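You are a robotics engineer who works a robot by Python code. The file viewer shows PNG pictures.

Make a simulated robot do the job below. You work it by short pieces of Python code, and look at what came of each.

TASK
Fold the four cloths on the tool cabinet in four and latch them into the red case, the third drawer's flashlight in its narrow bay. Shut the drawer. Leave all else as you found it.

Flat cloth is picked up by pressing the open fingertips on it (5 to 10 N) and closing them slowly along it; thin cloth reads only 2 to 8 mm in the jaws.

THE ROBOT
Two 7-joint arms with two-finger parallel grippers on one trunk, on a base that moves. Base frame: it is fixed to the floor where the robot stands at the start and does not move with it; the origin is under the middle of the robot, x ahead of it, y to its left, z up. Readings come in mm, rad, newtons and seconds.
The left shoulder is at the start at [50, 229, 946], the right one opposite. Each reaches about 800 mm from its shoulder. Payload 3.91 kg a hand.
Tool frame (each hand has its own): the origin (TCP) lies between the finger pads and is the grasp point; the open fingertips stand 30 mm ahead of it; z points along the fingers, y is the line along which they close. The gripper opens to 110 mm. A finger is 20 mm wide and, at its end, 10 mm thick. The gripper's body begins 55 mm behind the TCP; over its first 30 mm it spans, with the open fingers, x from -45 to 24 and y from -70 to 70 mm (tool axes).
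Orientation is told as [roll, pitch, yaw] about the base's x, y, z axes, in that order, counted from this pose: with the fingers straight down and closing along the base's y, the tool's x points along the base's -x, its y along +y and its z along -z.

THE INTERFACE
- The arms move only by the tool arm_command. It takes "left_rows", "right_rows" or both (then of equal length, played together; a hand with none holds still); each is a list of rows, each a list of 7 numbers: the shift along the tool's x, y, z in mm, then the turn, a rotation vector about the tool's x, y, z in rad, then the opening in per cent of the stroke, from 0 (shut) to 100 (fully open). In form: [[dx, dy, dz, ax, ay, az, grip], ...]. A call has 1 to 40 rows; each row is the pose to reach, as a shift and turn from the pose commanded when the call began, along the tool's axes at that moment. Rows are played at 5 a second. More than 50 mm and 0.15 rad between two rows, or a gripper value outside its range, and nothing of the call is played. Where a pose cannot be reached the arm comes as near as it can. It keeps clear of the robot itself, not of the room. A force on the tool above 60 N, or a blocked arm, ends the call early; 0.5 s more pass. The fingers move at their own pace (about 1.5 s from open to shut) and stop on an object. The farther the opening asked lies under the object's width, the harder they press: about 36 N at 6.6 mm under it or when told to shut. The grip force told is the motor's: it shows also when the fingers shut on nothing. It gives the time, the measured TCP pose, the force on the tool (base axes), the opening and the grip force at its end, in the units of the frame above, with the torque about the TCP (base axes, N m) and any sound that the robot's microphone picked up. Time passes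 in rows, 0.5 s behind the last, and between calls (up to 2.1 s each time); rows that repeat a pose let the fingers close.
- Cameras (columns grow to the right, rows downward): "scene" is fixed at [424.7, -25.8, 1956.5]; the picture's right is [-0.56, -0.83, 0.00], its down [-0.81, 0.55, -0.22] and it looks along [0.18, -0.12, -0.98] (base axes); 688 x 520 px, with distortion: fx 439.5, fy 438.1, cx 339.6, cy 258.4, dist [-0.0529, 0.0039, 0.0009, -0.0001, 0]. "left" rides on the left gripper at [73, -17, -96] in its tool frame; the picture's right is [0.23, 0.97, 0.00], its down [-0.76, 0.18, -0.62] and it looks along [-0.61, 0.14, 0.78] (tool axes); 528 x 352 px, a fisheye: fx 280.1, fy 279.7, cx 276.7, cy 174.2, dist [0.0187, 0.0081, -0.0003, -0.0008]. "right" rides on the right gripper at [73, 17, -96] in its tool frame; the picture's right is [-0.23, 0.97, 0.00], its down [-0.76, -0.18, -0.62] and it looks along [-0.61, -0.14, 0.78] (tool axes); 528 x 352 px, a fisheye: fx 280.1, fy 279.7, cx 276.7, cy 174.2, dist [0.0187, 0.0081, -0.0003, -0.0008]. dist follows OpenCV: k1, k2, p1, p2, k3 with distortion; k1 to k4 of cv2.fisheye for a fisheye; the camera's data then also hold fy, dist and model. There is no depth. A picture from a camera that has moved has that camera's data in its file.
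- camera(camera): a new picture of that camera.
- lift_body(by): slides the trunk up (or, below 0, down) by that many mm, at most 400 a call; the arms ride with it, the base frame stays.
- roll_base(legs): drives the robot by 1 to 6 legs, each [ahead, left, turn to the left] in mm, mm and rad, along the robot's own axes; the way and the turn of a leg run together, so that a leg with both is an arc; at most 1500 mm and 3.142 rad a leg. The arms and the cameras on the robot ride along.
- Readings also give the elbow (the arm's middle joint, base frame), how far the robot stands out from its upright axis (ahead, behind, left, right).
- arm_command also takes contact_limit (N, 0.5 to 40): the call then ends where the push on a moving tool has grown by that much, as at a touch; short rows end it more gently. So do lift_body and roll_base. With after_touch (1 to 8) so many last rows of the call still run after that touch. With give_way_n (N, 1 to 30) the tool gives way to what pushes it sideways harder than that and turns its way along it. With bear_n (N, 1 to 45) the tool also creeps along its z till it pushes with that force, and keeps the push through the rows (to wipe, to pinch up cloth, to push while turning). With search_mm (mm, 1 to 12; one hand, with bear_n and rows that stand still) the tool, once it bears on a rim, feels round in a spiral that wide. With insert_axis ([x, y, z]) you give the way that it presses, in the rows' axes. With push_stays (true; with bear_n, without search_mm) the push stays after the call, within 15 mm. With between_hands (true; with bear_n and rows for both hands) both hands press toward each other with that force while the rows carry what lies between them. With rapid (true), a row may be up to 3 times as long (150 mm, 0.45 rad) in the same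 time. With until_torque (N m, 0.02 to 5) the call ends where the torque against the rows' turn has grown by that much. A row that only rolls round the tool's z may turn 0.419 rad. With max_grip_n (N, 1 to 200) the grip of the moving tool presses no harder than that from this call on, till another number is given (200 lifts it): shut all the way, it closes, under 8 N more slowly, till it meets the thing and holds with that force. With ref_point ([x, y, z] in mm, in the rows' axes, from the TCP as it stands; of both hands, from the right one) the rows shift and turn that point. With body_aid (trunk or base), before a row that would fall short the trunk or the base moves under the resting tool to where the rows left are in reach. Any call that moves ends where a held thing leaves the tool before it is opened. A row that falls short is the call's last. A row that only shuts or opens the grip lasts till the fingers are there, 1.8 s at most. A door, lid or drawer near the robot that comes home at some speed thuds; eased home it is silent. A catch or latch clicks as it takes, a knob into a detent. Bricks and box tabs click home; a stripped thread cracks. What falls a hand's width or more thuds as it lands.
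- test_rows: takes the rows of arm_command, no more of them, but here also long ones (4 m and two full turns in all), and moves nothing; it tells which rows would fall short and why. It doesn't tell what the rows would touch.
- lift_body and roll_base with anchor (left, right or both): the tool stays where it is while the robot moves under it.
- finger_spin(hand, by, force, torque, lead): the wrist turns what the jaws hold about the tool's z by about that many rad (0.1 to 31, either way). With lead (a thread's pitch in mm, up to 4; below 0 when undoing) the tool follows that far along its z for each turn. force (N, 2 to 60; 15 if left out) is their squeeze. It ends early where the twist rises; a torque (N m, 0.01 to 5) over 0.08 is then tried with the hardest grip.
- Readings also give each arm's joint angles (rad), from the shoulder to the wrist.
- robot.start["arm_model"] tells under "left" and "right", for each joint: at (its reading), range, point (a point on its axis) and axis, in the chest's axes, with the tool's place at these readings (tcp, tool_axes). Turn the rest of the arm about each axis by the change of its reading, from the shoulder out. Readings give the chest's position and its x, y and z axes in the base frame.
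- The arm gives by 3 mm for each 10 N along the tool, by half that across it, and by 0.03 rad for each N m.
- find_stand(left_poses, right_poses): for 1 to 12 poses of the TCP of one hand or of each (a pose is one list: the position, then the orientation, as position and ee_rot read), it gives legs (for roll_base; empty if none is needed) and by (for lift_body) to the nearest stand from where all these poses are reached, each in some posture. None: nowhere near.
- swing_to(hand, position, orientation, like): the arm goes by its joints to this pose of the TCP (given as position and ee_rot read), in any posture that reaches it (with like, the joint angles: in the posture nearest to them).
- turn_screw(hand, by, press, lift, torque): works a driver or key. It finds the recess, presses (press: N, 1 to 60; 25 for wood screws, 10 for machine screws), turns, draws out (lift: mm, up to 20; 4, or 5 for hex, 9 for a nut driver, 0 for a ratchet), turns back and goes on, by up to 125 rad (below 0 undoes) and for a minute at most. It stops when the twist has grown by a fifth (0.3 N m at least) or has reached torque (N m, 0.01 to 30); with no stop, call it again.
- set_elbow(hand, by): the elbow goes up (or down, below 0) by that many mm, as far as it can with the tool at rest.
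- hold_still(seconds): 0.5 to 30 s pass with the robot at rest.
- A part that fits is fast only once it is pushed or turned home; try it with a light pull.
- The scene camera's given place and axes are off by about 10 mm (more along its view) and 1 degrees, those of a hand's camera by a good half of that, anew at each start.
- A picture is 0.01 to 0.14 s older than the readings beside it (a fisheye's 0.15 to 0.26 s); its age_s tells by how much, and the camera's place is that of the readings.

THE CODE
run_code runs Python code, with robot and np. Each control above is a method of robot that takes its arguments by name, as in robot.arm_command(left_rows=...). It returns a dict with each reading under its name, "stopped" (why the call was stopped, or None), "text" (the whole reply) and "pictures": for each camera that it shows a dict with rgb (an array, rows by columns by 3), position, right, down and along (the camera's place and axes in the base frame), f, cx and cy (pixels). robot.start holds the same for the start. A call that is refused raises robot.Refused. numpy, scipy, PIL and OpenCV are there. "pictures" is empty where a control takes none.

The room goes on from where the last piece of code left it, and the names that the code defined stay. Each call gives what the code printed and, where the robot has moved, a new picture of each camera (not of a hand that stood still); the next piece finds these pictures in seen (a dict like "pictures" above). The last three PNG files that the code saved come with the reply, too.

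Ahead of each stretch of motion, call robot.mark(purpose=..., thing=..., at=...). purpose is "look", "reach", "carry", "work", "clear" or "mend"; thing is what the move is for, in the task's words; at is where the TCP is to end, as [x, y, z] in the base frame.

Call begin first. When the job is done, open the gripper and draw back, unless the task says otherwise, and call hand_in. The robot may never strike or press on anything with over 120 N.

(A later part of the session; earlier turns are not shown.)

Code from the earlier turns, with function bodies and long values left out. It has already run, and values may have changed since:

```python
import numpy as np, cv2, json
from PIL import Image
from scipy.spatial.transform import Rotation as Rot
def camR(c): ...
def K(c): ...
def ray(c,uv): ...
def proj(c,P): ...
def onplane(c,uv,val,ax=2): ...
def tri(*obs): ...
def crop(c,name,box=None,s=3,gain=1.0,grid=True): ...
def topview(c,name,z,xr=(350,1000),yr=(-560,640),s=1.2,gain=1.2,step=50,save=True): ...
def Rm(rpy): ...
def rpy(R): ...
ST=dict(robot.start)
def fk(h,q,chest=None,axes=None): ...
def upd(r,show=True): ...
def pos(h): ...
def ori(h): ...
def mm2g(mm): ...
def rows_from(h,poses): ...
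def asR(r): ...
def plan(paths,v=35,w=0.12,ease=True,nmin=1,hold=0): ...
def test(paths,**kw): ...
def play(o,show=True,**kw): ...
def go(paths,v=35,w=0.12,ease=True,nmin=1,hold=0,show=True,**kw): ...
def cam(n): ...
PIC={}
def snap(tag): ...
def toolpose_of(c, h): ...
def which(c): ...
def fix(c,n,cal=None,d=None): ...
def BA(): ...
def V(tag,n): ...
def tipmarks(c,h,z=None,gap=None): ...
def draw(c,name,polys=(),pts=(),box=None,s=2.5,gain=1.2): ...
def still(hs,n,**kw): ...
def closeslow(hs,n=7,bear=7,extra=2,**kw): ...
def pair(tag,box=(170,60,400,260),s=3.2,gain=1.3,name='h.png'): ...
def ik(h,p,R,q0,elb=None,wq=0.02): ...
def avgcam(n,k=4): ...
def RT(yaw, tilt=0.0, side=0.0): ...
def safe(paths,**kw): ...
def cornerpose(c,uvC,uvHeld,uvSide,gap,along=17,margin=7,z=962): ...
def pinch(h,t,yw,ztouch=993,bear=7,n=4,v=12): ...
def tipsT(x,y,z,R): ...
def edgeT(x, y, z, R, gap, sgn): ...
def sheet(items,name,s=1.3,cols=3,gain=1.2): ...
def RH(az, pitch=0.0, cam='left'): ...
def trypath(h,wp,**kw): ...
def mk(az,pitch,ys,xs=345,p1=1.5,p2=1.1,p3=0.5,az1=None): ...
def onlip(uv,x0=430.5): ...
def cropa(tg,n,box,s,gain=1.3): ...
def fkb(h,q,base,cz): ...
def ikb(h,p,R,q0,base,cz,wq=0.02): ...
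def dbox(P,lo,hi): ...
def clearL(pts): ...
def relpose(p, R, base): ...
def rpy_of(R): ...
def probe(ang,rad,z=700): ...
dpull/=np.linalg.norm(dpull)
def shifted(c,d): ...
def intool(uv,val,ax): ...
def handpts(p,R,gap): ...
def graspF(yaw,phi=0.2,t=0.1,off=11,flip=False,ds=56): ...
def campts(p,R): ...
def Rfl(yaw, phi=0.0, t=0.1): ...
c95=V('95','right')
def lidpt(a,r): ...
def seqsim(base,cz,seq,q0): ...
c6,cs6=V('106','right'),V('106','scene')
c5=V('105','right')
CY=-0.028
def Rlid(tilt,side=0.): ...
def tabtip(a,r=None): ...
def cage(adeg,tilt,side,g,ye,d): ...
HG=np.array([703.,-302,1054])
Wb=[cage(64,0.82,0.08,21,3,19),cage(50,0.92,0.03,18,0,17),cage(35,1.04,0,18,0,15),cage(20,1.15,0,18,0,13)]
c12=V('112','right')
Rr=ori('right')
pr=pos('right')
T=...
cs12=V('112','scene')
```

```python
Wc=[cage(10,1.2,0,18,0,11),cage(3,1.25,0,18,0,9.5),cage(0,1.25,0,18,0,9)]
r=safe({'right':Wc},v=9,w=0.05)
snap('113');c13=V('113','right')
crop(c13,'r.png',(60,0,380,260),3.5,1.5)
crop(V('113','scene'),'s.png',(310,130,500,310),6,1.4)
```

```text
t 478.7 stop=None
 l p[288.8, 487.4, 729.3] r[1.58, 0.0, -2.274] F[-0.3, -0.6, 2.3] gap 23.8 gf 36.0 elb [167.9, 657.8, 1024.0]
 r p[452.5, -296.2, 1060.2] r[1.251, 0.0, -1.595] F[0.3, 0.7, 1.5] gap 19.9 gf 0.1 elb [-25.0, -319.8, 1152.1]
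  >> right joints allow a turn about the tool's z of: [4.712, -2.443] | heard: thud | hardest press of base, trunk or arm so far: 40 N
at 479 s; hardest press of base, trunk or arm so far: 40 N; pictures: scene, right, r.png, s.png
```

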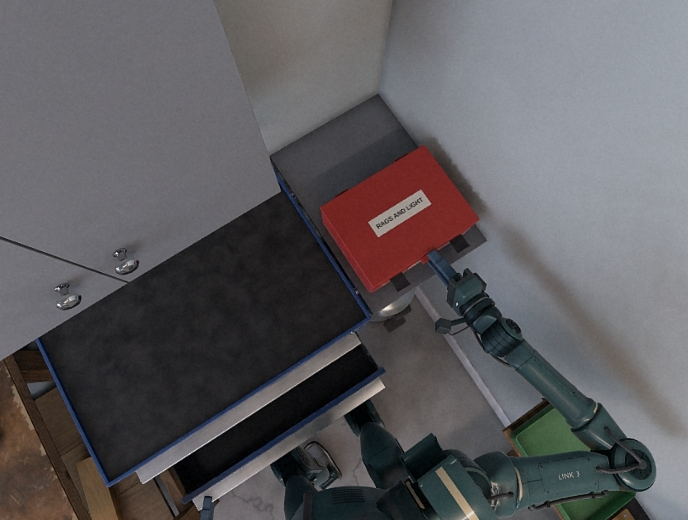

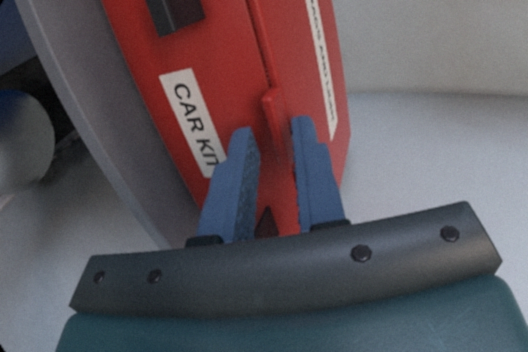

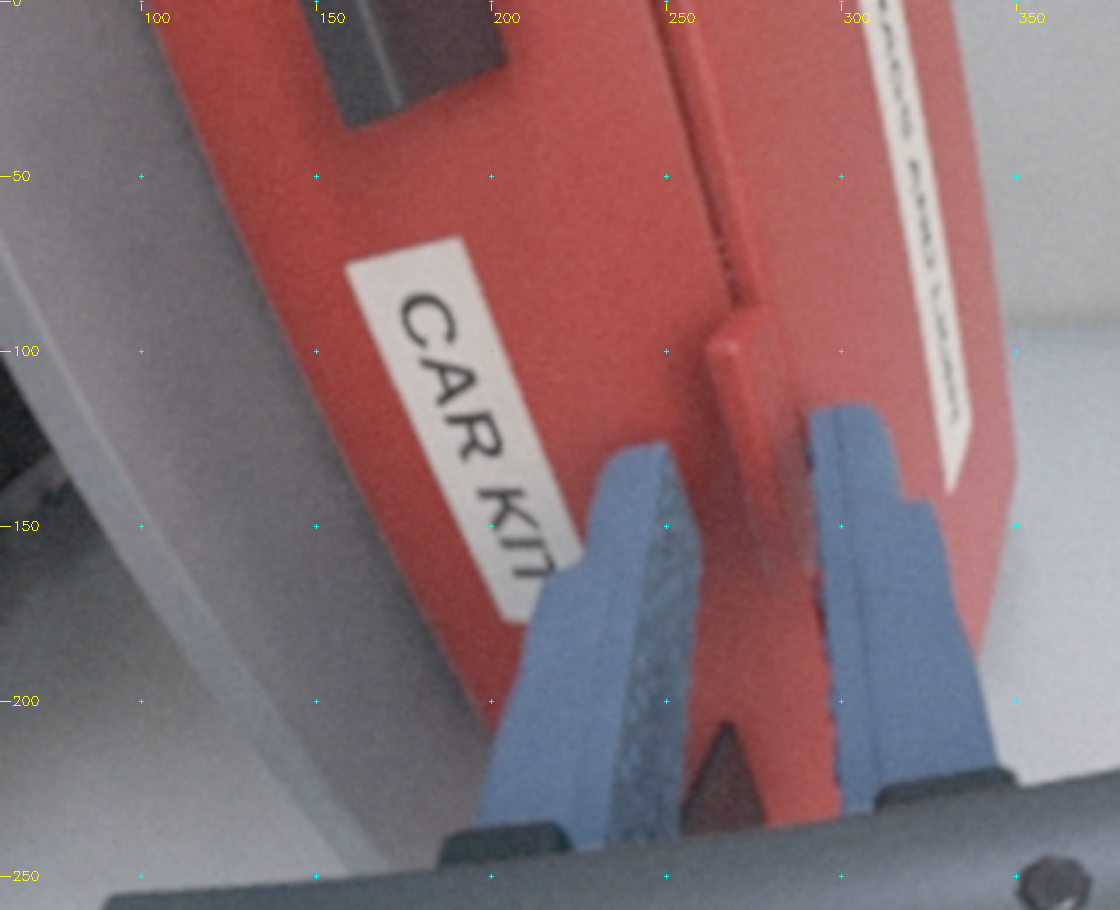

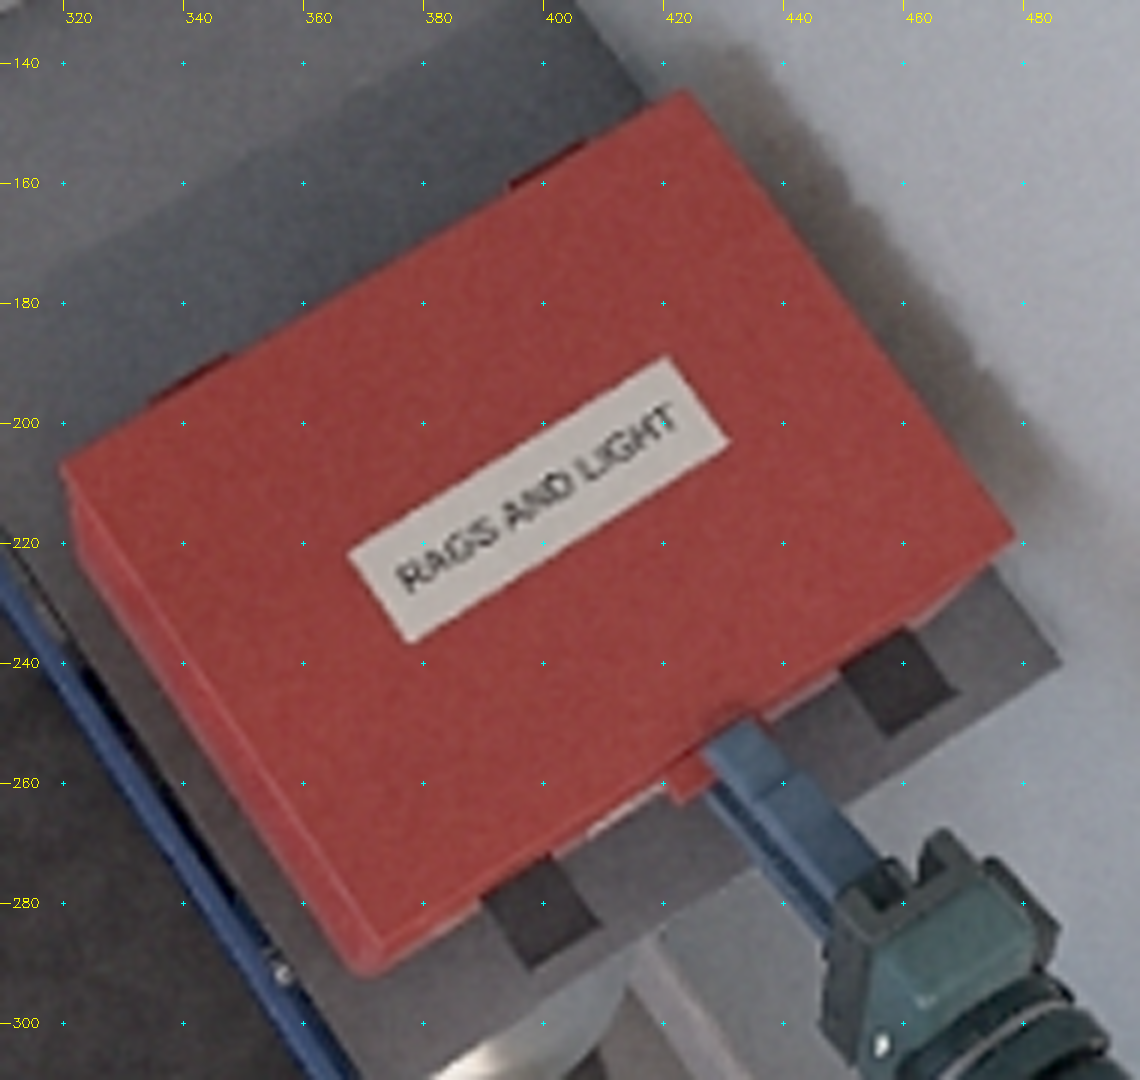

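```python
RC=Rlid(1.25);gC=mm2g(18)
def tcpC(C,R=None,h=20):
    R=RC if R is None else R
    return np.array(C,float)-30*R[:,2]-h*R[:,1]
HR=np.array([486.,-372.5,1028.5]);HL=np.array([490.5,-214.5,1028.5])
def clasp(H,deg,r,off=1.5):
    a=np.radians(deg)
    return H+Rot.from_euler('z',CY).apply([-r*np.cos(a)-off*np.sin(a),0,r*np.sin(a)-off*np.cos(a)])
p0=pos('right')
wp=[(p0+[-20,0,3],RC,gC),(tcpC((461,-315,1035)),RC,gC),(tcpC((462,-340,1016)),RC,gC),(tcpC((464,-372,1016)),RC,gC)]
arc=[(tcpC(clasp(HR,d,r_)),RC,gC) for d,r_ in[(0,22),(25,23),(50,24),(70,25),(90,25)]]
print(trypath('right',wp+arc,v=20))
robot.mark(purpose='reach',thing='right clasp of the red case',at=[round(v) for v in wp[-1][0]])
r=safe({'right':wp},v=18)
snap('114')
crop(V('114','right'),'r.png',(150,20,430,260),4,1.6)
```

```text
(11, 'every row is in reach')
t 480.9 stop=None
 l p[288.8, 487.4, 729.3] r[1.58, 0.0, -2.274] F[-0.3, -0.4, 2.1] gap 23.8 gf 36.2 elb [167.9, 657.8, 1024.0]
 r p[430.3, -370.6, 1006.7] r[1.249, -0.002, -1.602] F[0.4, 0.6, 1.6] gap 19.9 gf 0.2 elb [-24.9, -323.9, 1181.9]
  >> right joints allow a turn about the tool's z of: [4.538, -2.443] | hardest press of base, trunk or arm so far: 40 N
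at 481 s; hardest press of base, trunk or arm so far: 40 N; pictures: scene, right, r.png
```

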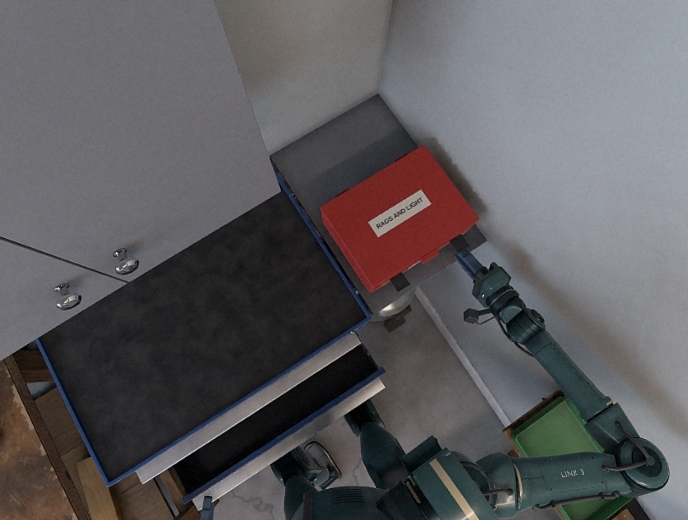

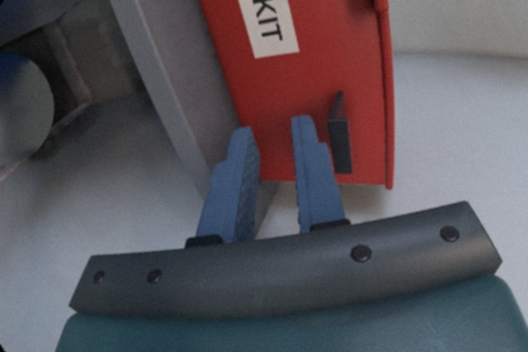

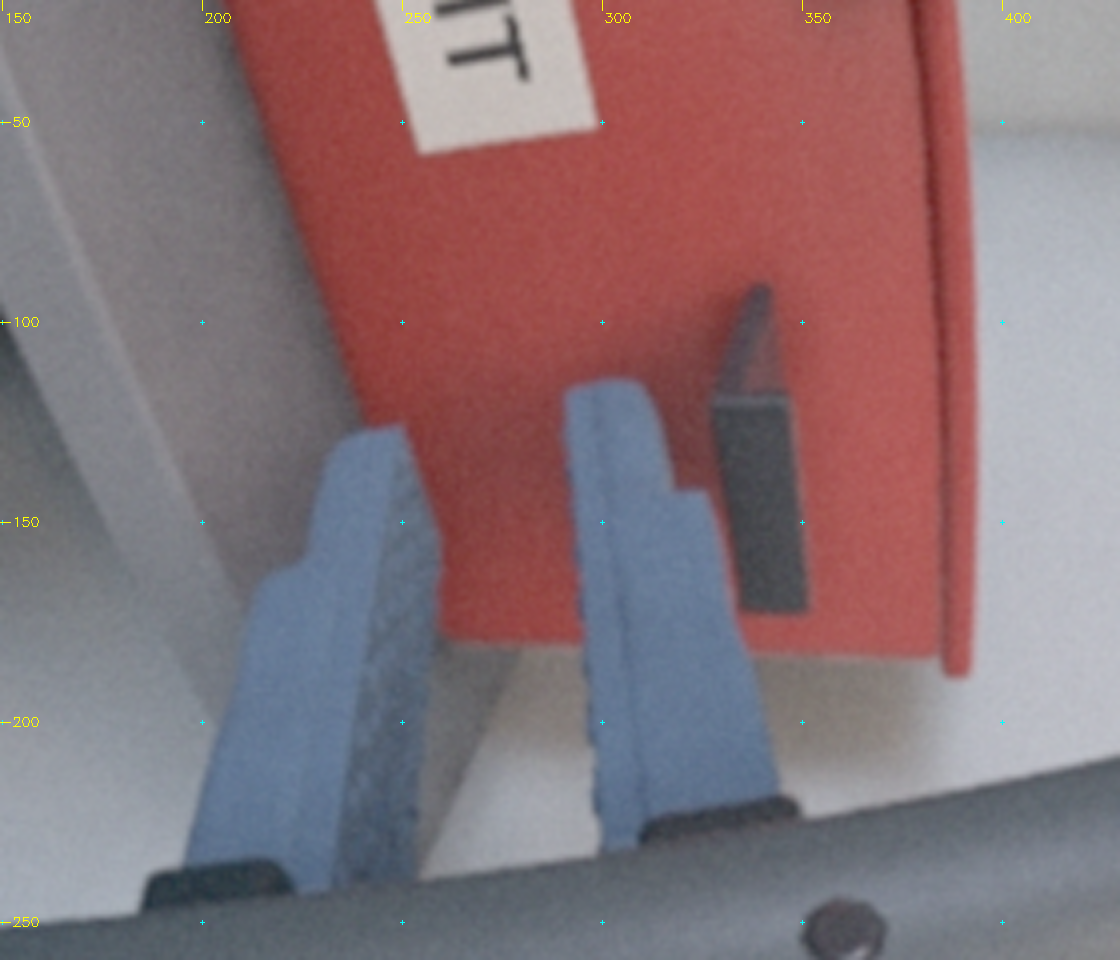

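```python
arc=[(tcpC(clasp(HR,d,r_)),RC,gC) for d,r_ in[(0,22),(25,23),(50,24),(70,25),(90,25)]]
arc[-1]=(arc[-1][0]+[1.5,0,0],RC,gC)
robot.mark(purpose='work',thing='right clasp of the red case (latch it)',at=[round(v) for v in arc[-1][0]])
r=safe({'right':arc},v=4,contact_limit=10)
snap('115')
crop(V('115','right'),'r.png',(150,20,430,260),4,1.6)
crop(V('115','scene'),'s.png',(310,130,500,310),5,1.4)
```

```text
t 483.9 stop=None
 l p[288.7, 487.4, 729.3] r[1.58, 0.0, -2.274] F[0.1, 0.5, 1.3] gap 23.8 gf 36.0 elb [167.9, 657.8, 1024.0]
 r p[447.7, -372.5, 1043.4] r[1.248, -0.002, -1.605] F[-4.4, 0.3, 0.8] gap 19.6 gf 0.1 elb [-12.0, -330.9, 1207.1]
  >> right joints allow a turn about the tool's z of: [4.538, -2.443] | heard: click | hardest press of base, trunk or arm so far: 40 N
at 484 s; hardest press of base, trunk or arm so far: 40 N; pictures: scene, right, r.png, s.png
```

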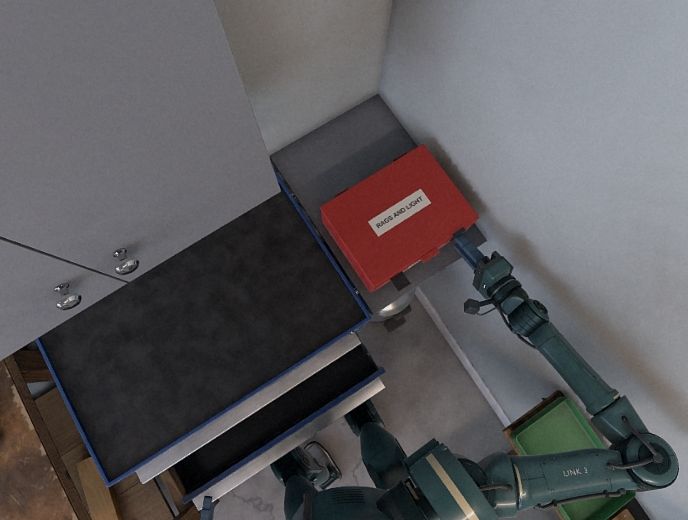

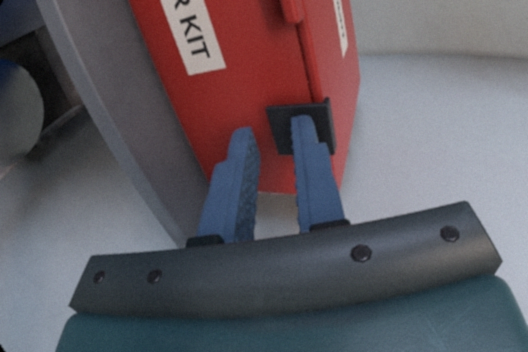

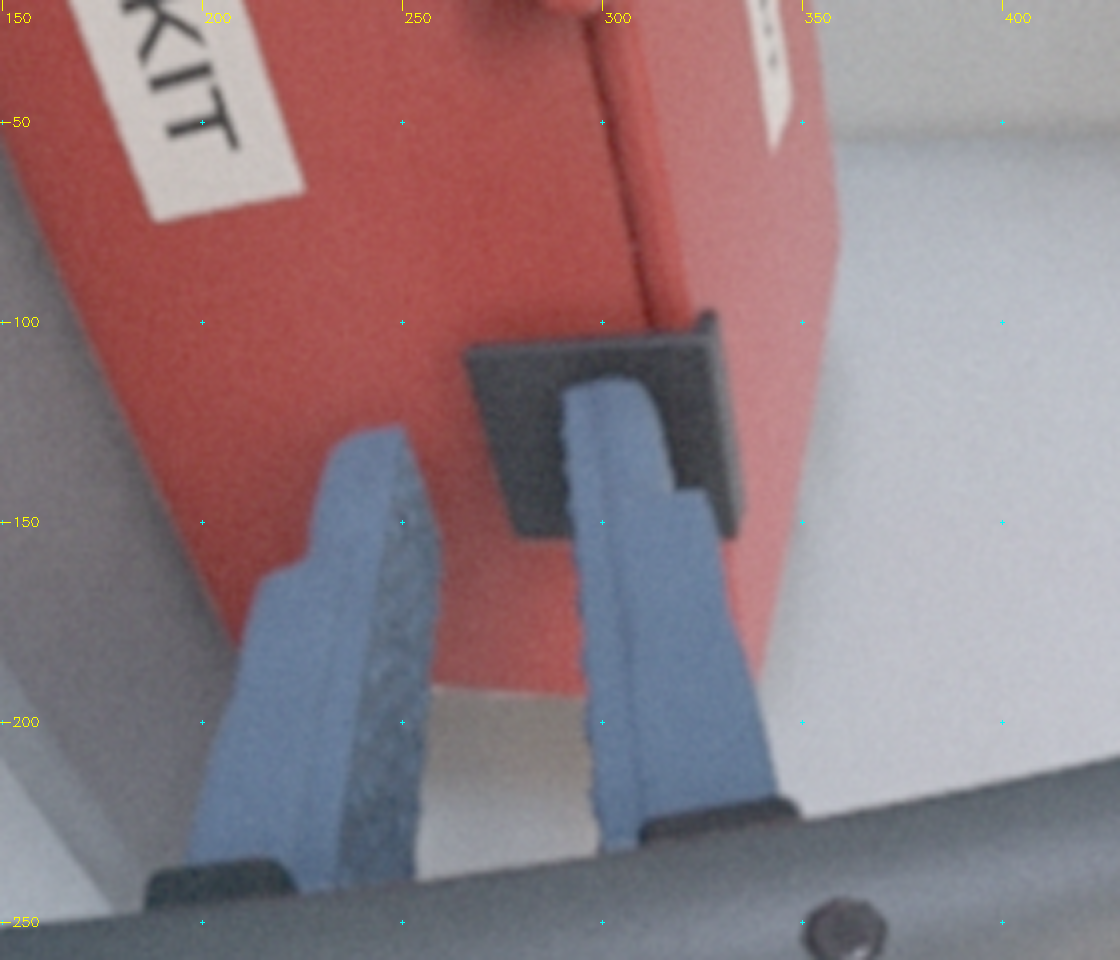

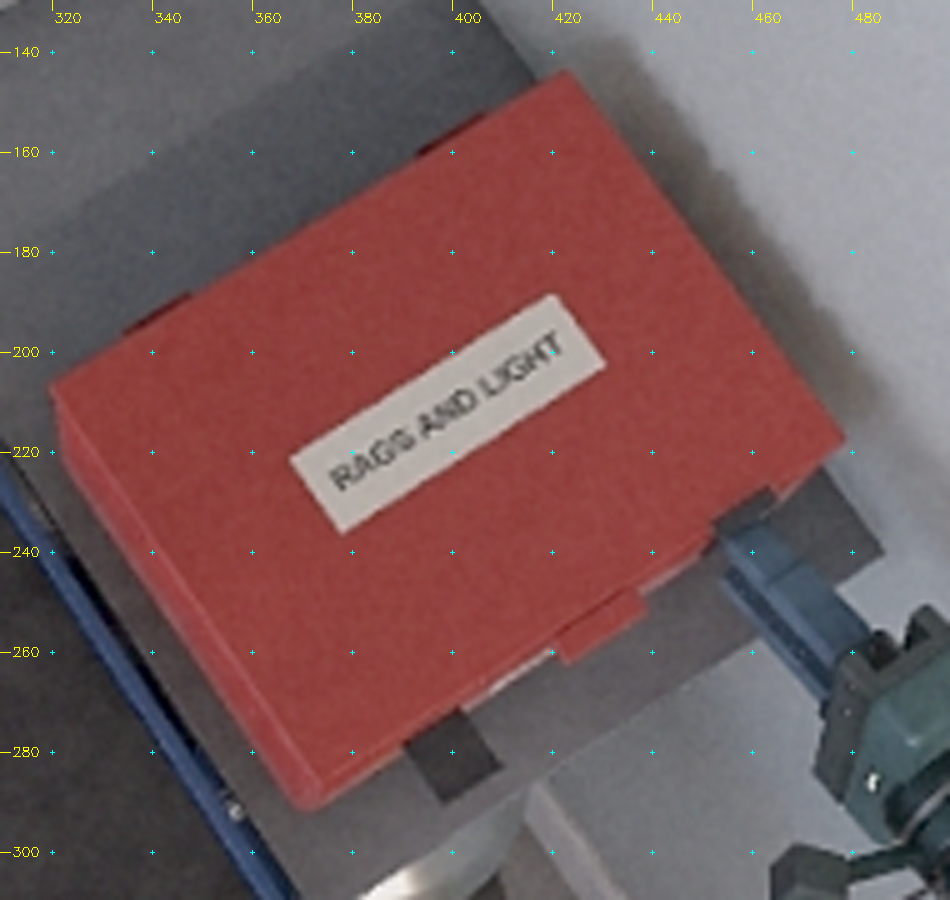

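```python
RCL=Rot.from_euler('z',0.22).as_matrix()@RC
def tcpCL(C): return tcpC(np.array(C,float)-[2.0,0,0],RCL)
p0=pos('right')
Rh=Rot.from_euler('z',0.1).as_matrix()@RC
wp=[(p0+[-16,1,-2],RC,gC),(tcpC((461,-330,1030),Rh),Rh,gC),(tcpCL((466,-262,1016)),RCL,gC),(tcpCL((468.5,-214.5,1016)),RCL,gC)]
arcL=[(tcpCL(clasp(HL,d,r_)),RCL,gC) for d,r_ in[(0,22),(25,23),(50,24),(70,25),(90,25)]]
arcL[-1]=(arcL[-1][0]+[1.5,0,0],RCL,gC)
print(trypath('right',wp+arcL,v=22))
seqsim(tuple(ST['robot x, y, heading']),1194,[('w%d'%i,w_[0],w_[1]) for i,w_ in enumerate(wp+arcL[-1:])],np.array(ST['right_joint angles']))
print(np.round(campts(*wp[-1][:2]).min(0)),np.round(campts(*arcL[-1][:2]).max(0)))
```

```text
(12, 'every row is in reach')
  w0       [ 1.41  2.19 -1.82  2.08 -2.41 -0.08 -0.87] err 0.0 elb [ -23. -323. 1216.] ymin -330 d 342
  w1       [ 1.45  2.19 -1.93  2.14 -2.44 -0.13 -0.92] err 0.0 elb [ -25. -322. 1207.] ymin -323 d 328
  w2       [ 1.56  2.17 -2.07  2.25 -2.48 -0.08 -1.  ] err 0.0 elb [ -22. -324. 1186.] ymin -324 d 300
  w3       [ 1.82  2.23 -2.26  2.38 -2.55  0.13 -1.04] err 0.0 elb [ -31. -313. 1138.] ymin -323 d 264
  w4       [ 1.78  2.15 -2.09  2.4  -2.45  0.21 -0.99] err 0.0 elb [ -10. -328. 1152.] ymin -328 d 259
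[ 305. -185. 1035.] [ 374. -143. 1114.]
at 484 s; hardest press of base, trunk or arm so far: 40 N; pictures: scene
```

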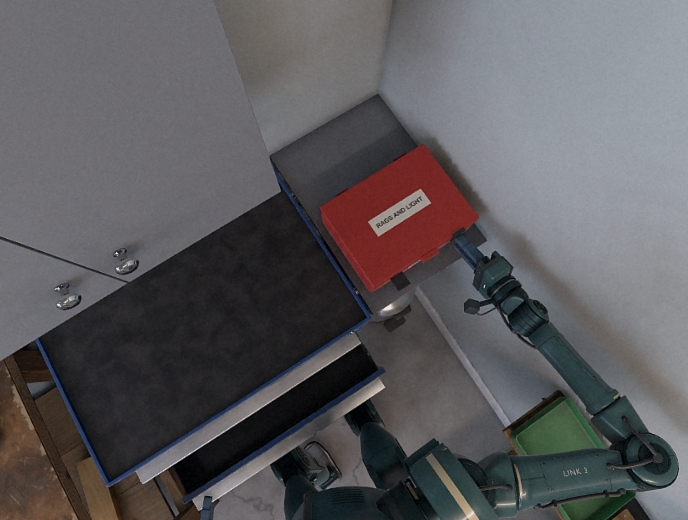

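```python
robot.mark(purpose='reach',thing='left clasp of the red case',at=[round(v) for v in wp[-1][0]])
r=safe({'right':wp},v=22)
snap('116')
F0=np.array(r['right_wrist_force'])
if r['stopped'] is None and np.linalg.norm(F0-[0.4,0.6,1.6])<2 and np.linalg.norm(pos('right')-wp[-1][0])<3:
    robot.mark(purpose='work',thing='left clasp of the red case (latch it)',at=[round(v) for v in arcL[-1][0]])
    r=safe({'right':arcL},v=4,contact_limit=10)
snap('117')
sheet([('116','right'),('117','right')],'r.png',1.5,2,1.5)
crop(V('117','scene'),'s.png',(310,130,500,310),5,1.4)
```

```text
t 486.2 stop=None
 l p[288.7, 487.4, 729.2] r[1.58, 0.0, -2.274] F[-0.8, -0.9, 1.4] gap 23.8 gf 36.1 elb [167.9, 657.8, 1024.0]
 r p[434.1, -220.2, 1007.5] r[1.26, 0.002, -1.373] F[0.3, 0.2, 1.7] gap 19.9 gf 0.1 elb [-31.0, -313.0, 1131.8]
  >> right joints allow a turn about the tool's z of: [4.887, -2.269] | hardest press of base, trunk or arm so far: 40 N
t 489.4 stop=None
 l p[288.7, 487.4, 729.3] r[1.58, 0.0, -2.274] F[-0.2, -0.8, 1.4] gap 23.8 gf 35.9 elb [167.9, 657.8, 1024.0]
 r p[453.0, -220.7, 1043.6] r[1.246, 0.004, -1.374] F[-4.7, 2.4, 1.3] gap 19.6 gf 0.1 elb [-10.8, -328.0, 1151.0]
  >> right joints allow a turn about the tool's z of: [4.712, -2.443] | heard: click | hardest press of base, trunk or arm so far: 40 N
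at 489 s; hardest press of base, trunk or arm so far: 40 N; pictures: scene, right, r.png, s.png
```

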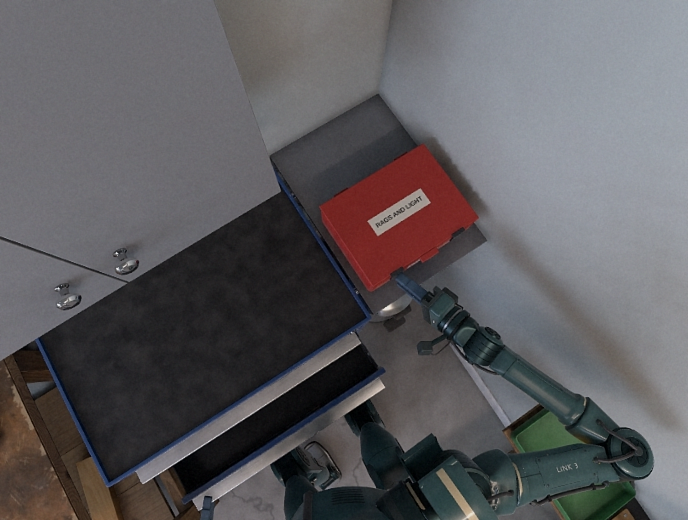

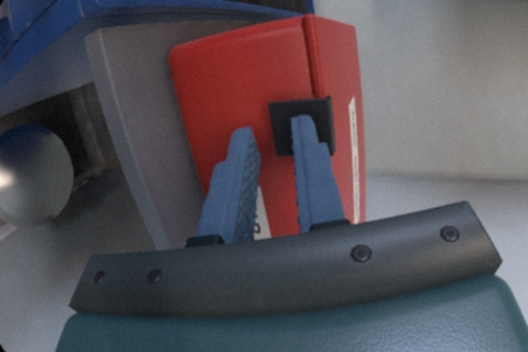

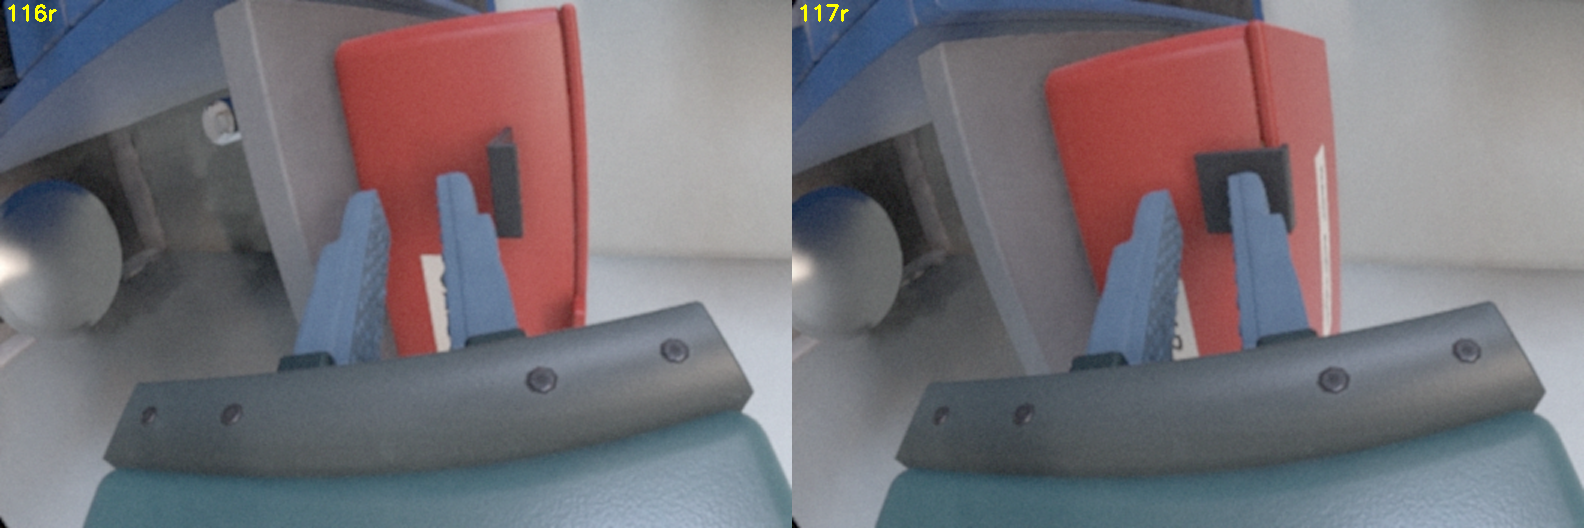

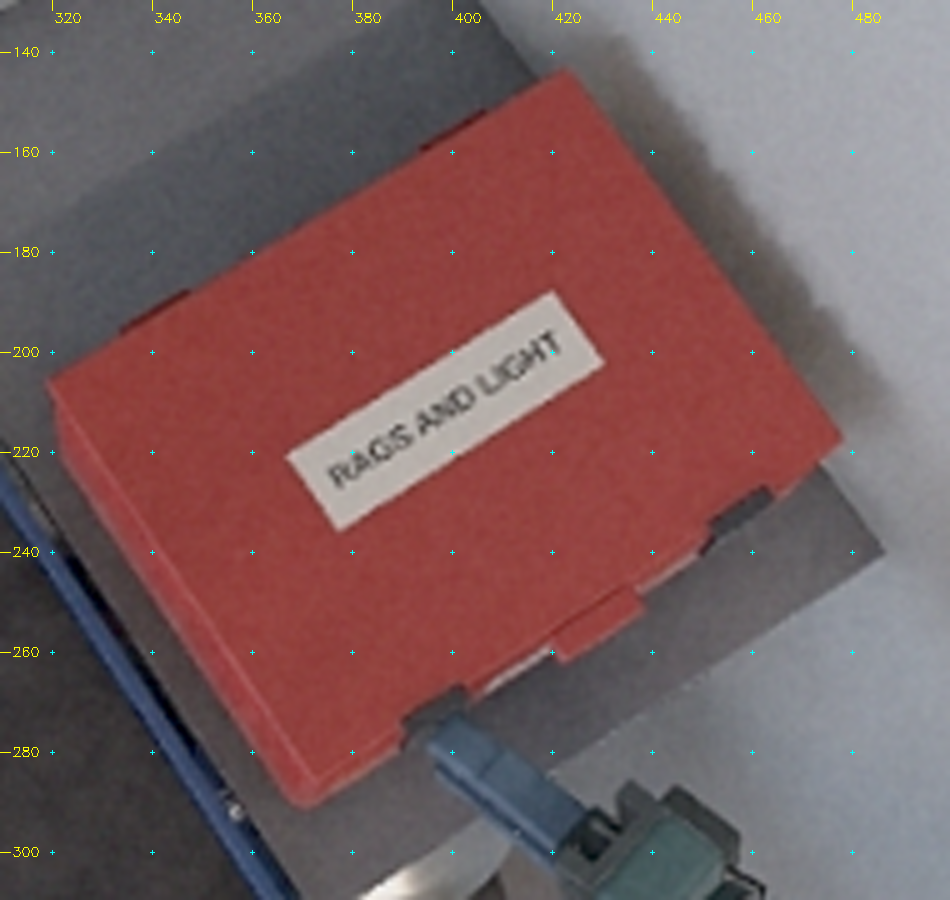

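```python
p0=pos('right');pl=pos('left')
wr=[(p0+[-22,-10,5],RCL,gC),((372,-318,1112),RC,100)]
wl=[(pl-dpull*22,None,0),(pl-dpull*122,None,0)]
seqsim(tuple(ST['robot x, y, heading']),1194,[('w%d'%i,w_[0],w_[1]) for i,w_ in enumerate(wr)],np.array(ST['right_joint angles']))
q=np.array(ST['left_joint angles'])
for s in(50,100,140):
    q,e,er,pts=ik('left',pl-dpull*s,ori('left'),q);print(np.round(pts[3]),round(e,1),clearL(pts))
robot.mark(purpose='work',thing='third drawer (shut it); the right hand draws back from the case',at=[round(v) for v in pl-dpull*139])
r=safe({'right':wr,'left':wl},v=14)
snap('118')
```

```text
w0       [ 1.61  2.22 -1.96  2.42 -2.33  0.11 -1.09] err 0.0 elb [ -33. -317. 1180.] ymin -327 d 253
  w1       [ 1.12  2.51 -1.56  2.39 -2.19 -0.15 -0.92] err 0.0 elb [ -76. -259. 1298.] ymin -311 d 262
[ 184.  656. 1024.] 0.0 (80, 131, 147)
[ 202.  650. 1022.] 0.0 (84, 137, 167)
[ 217.  643. 1018.] 0.0 (88, 143, 184)
t 492.5 stop=None
 l p[408.4, 483.7, 729.3] r[1.579, 0.0, -2.28] F[-4.4, -0.8, 2.2] gap 23.8 gf 36.2 elb [208.1, 647.0, 1020.2]
 r p[373.1, -317.4, 1112.5] r[1.246, -0.005, -1.6] F[0.2, 0.7, 1.5] gap 109.9 gf 0.1 elb [-75.9, -260.0, 1297.0]
  >> left joints allow a turn about the tool's z of: [4.712, -1.396] | right joints allow a turn about the tool's z of: [4.363, -2.618] | hardest press of base, trunk or arm so far: 40 N
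at 492 s; hardest press of base, trunk or arm so far: 40 N; pictures: scene, right, left
```

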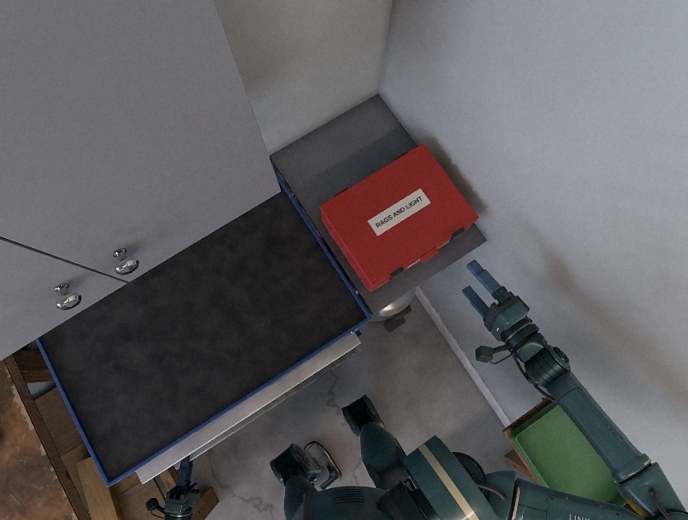

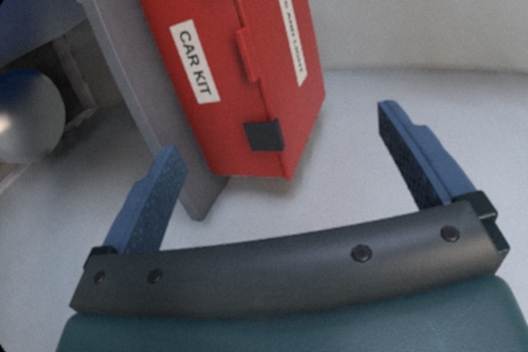

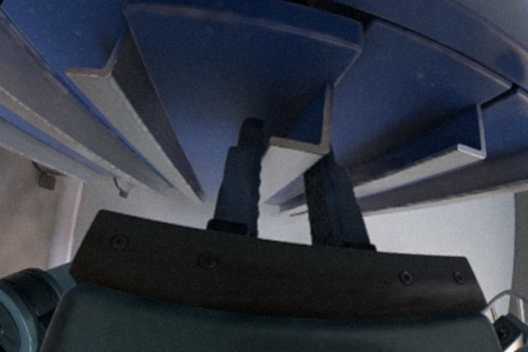

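```python
pl=pos('left')
r=safe({'left':[(pl-dpull*30,None,0)]},v=3,contact_limit=14)
snap('119')
crop(V('119','left'),'l.png',None,2.4,1.7)
```

```text
t 494.9 stop=stopped in row 10 (left hand): the force on the tool changed by as much as was asked; the commanded pose now lies on the row's line, as far along as the tool got
 l p[425.3, 483.0, 729.2] r[1.579, 0.0, -2.281] F[-4.3, -2.0, 3.2] gap 23.8 gf 35.9 elb [215.0, 643.9, 1018.1]
 r p[373.6, -317.9, 1112.2] r[1.246, -0.005, -1.6] F[0.3, 0.7, 1.3] gap 109.9 gf 0.0 elb [-74.9, -261.1, 1296.9]
  >> left joints allow a turn about the tool's z of: [4.712, -1.396] | heard: click | hardest press of base, trunk or arm so far: 40 N | stopped in row 10 (left hand): the force on the tool changed by as much as was asked; the commanded pose now lies on the row's line, as far along as the tool got
at 495 s; hardest press of base, trunk or arm so far: 40 N; pictures: scene, left, l.png
```

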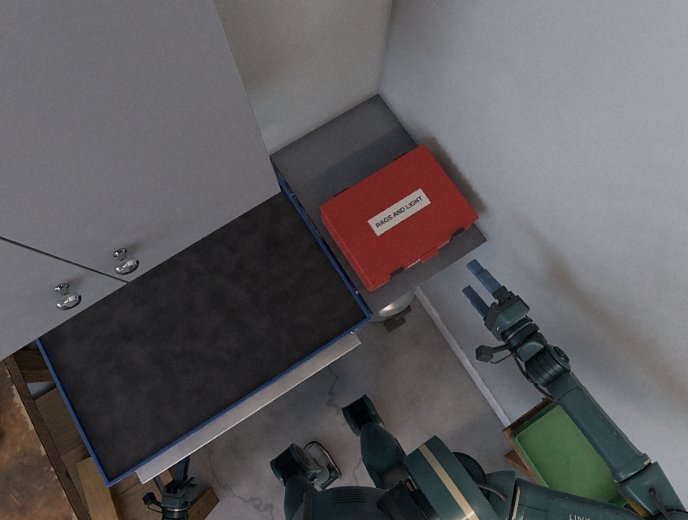

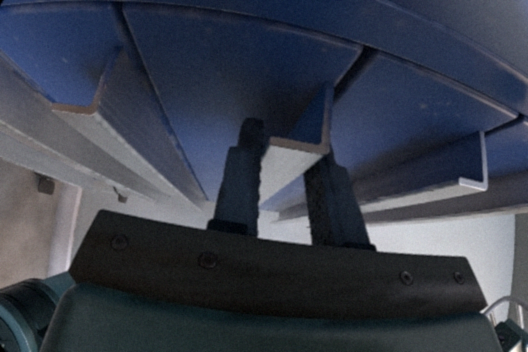

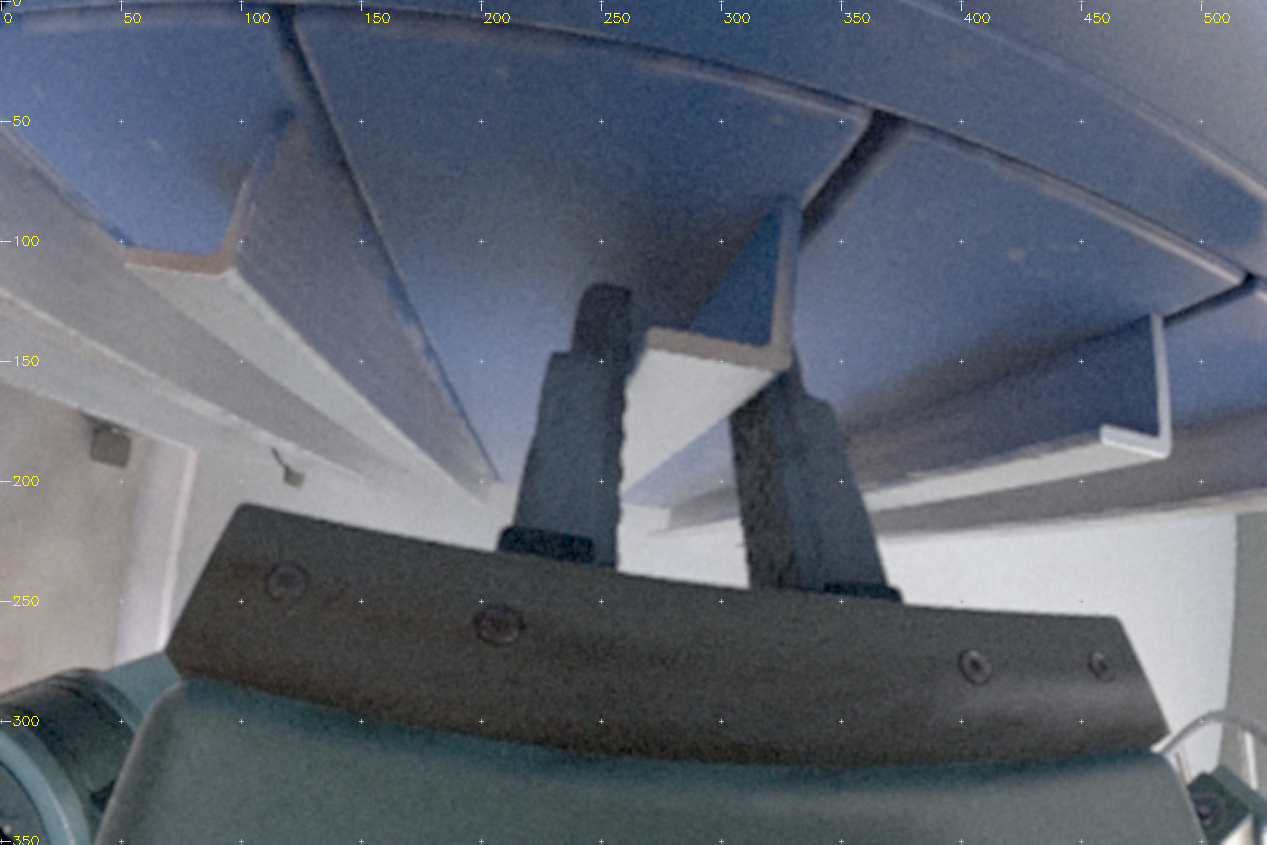

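```python
pl=pos('left');R_l=ori('left')
robot.mark(purpose='clear',thing='third drawer',at=[round(v) for v in pl+[-105,5,0]])
path=[(pl,R_l,mm2g(38)),(pl,R_l,mm2g(46)),(pl+[-5,1,0],R_l,mm2g(54)),(pl+[-20,2,0],R_l,mm2g(64)),(pl+[-42,3,0],R_l,mm2g(78)),(pl+[-66,4,0],R_l,mm2g(92)),(pl+[-87,5,0],R_l,100),(pl+[-100,5,0],R_l,100),(pl+[-105,5,0],R_l,100)]
print(robot.test_rows(left_rows=rows_from('left',path))['text'][:100])
r=play({'left':path})
snap('120')
crop(V('120','left'),'l.png',None,2.2,1.7)
first=list(PIC.keys())[0];print(first)
a=robot.start['pictures']['scene']['rgb'];b=PIC['120']['scene']['rgb']
Image.fromarray(cv2.resize(np.hstack([a,b]),None,fx=1.3,fy=1.3,interpolation=cv2.INTER_CUBIC)).save('cmp.png')
crop(V('120','scene'),'s.png',(310,130,500,360),4.5,1.4)
```

```text
every row is in reach
t 497.9 stop=None
 l p[320.7, 488.3, 729.2] r[1.576, 0.0, -2.271] F[-0.8, -0.8, 1.3] gap 109.5 gf 0.0 elb [175.1, 657.9, 1025.2]
 r p[373.8, -317.8, 1112.2] r[1.246, -0.007, -1.6] F[0.3, 0.5, 1.4] gap 109.9 gf 0.1 elb [-74.9, -261.1, 1296.9]
  >> left joints allow a turn about the tool's z of: [4.538, -1.571] | hardest press of base, trunk or arm so far: 40 N
0
at 498 s; hardest press of base, trunk or arm so far: 40 N; pictures: scene, left, l.png, cmp.png, s.png
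```

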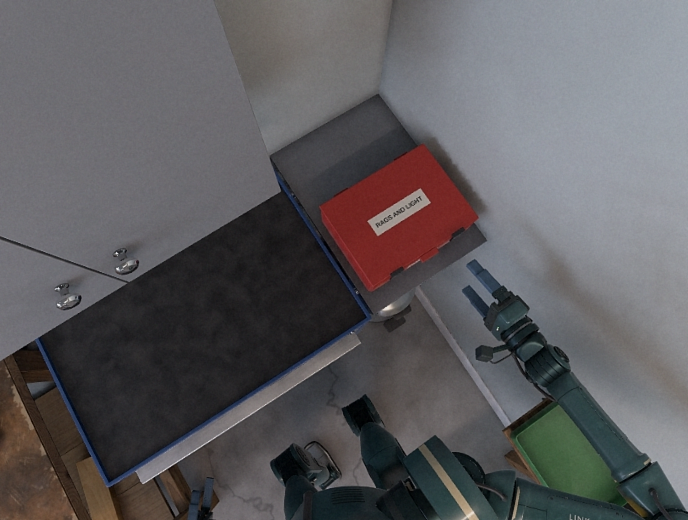

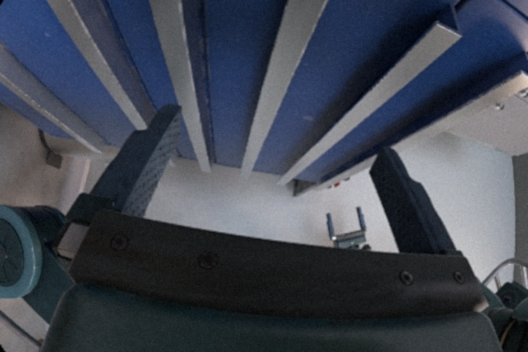

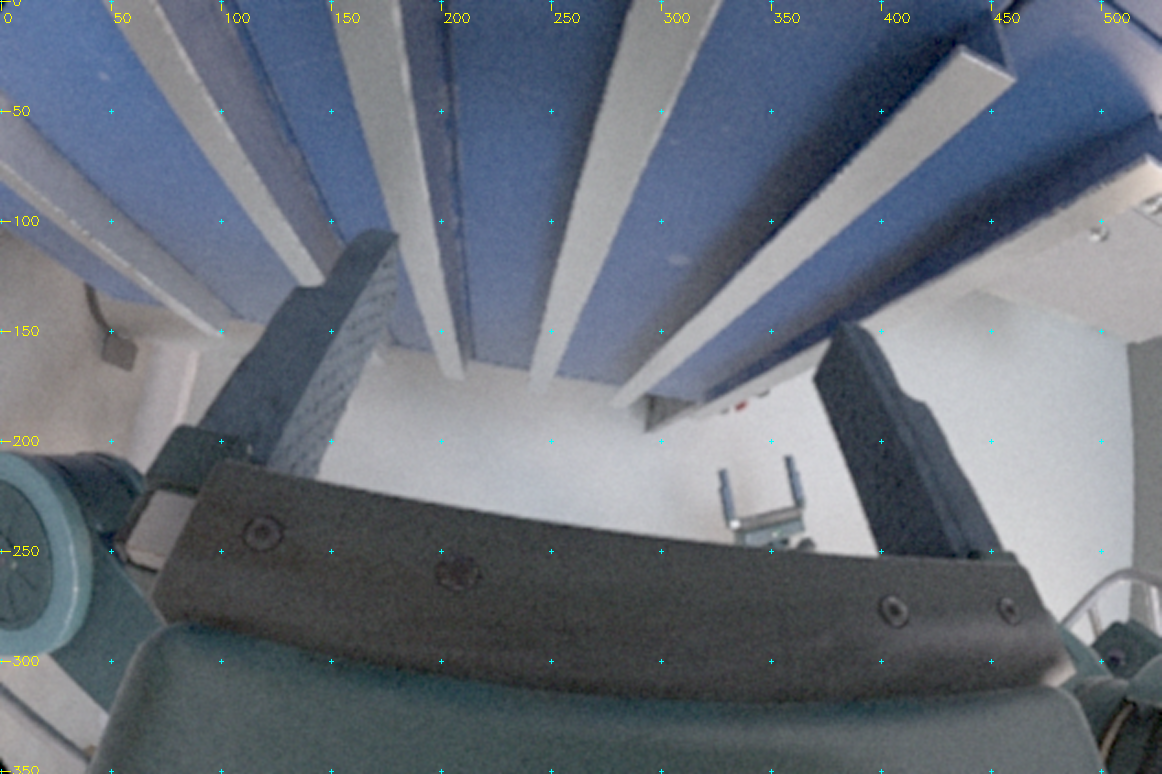

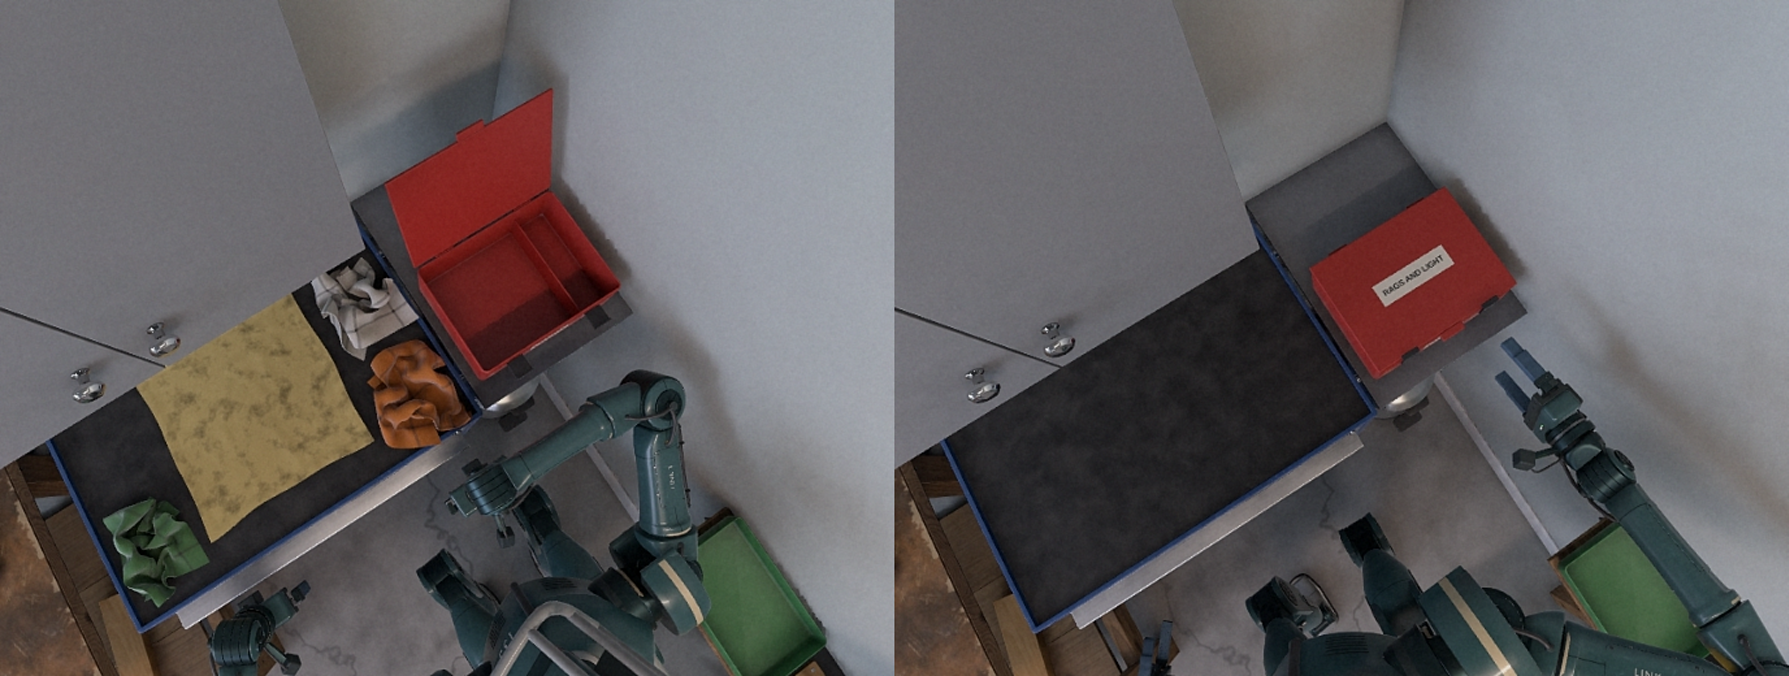

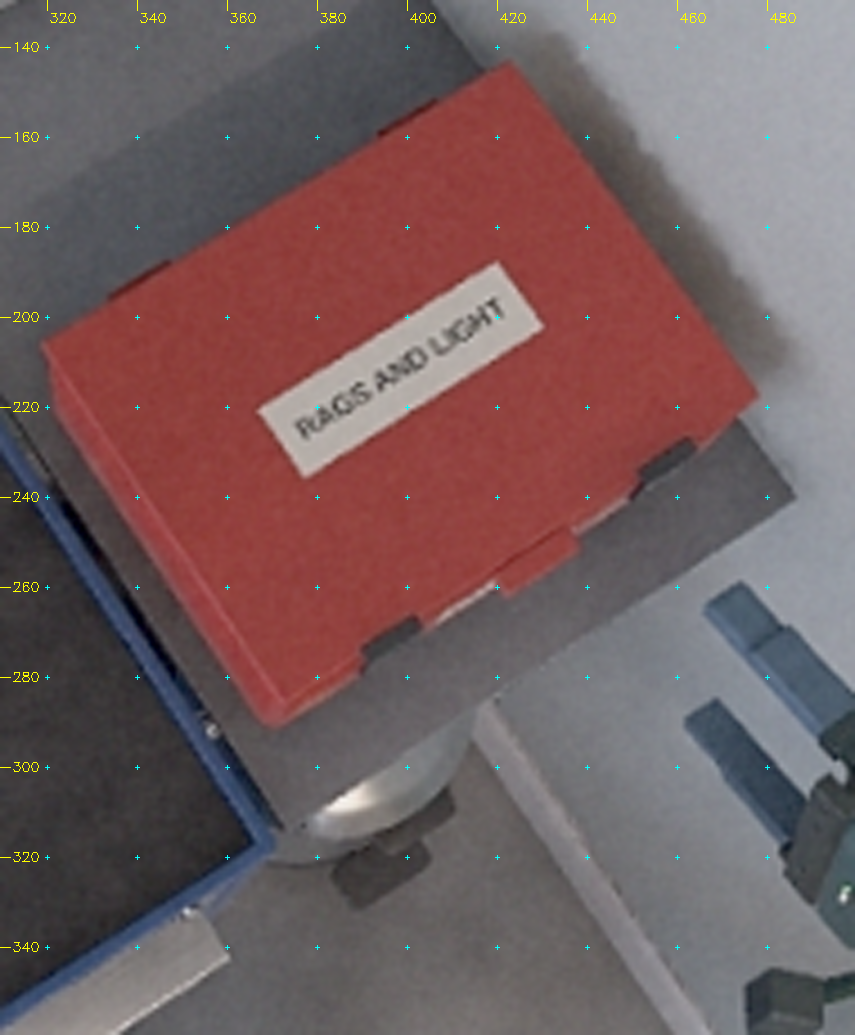

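Request:
hand_in()

```text
Handed in.
```

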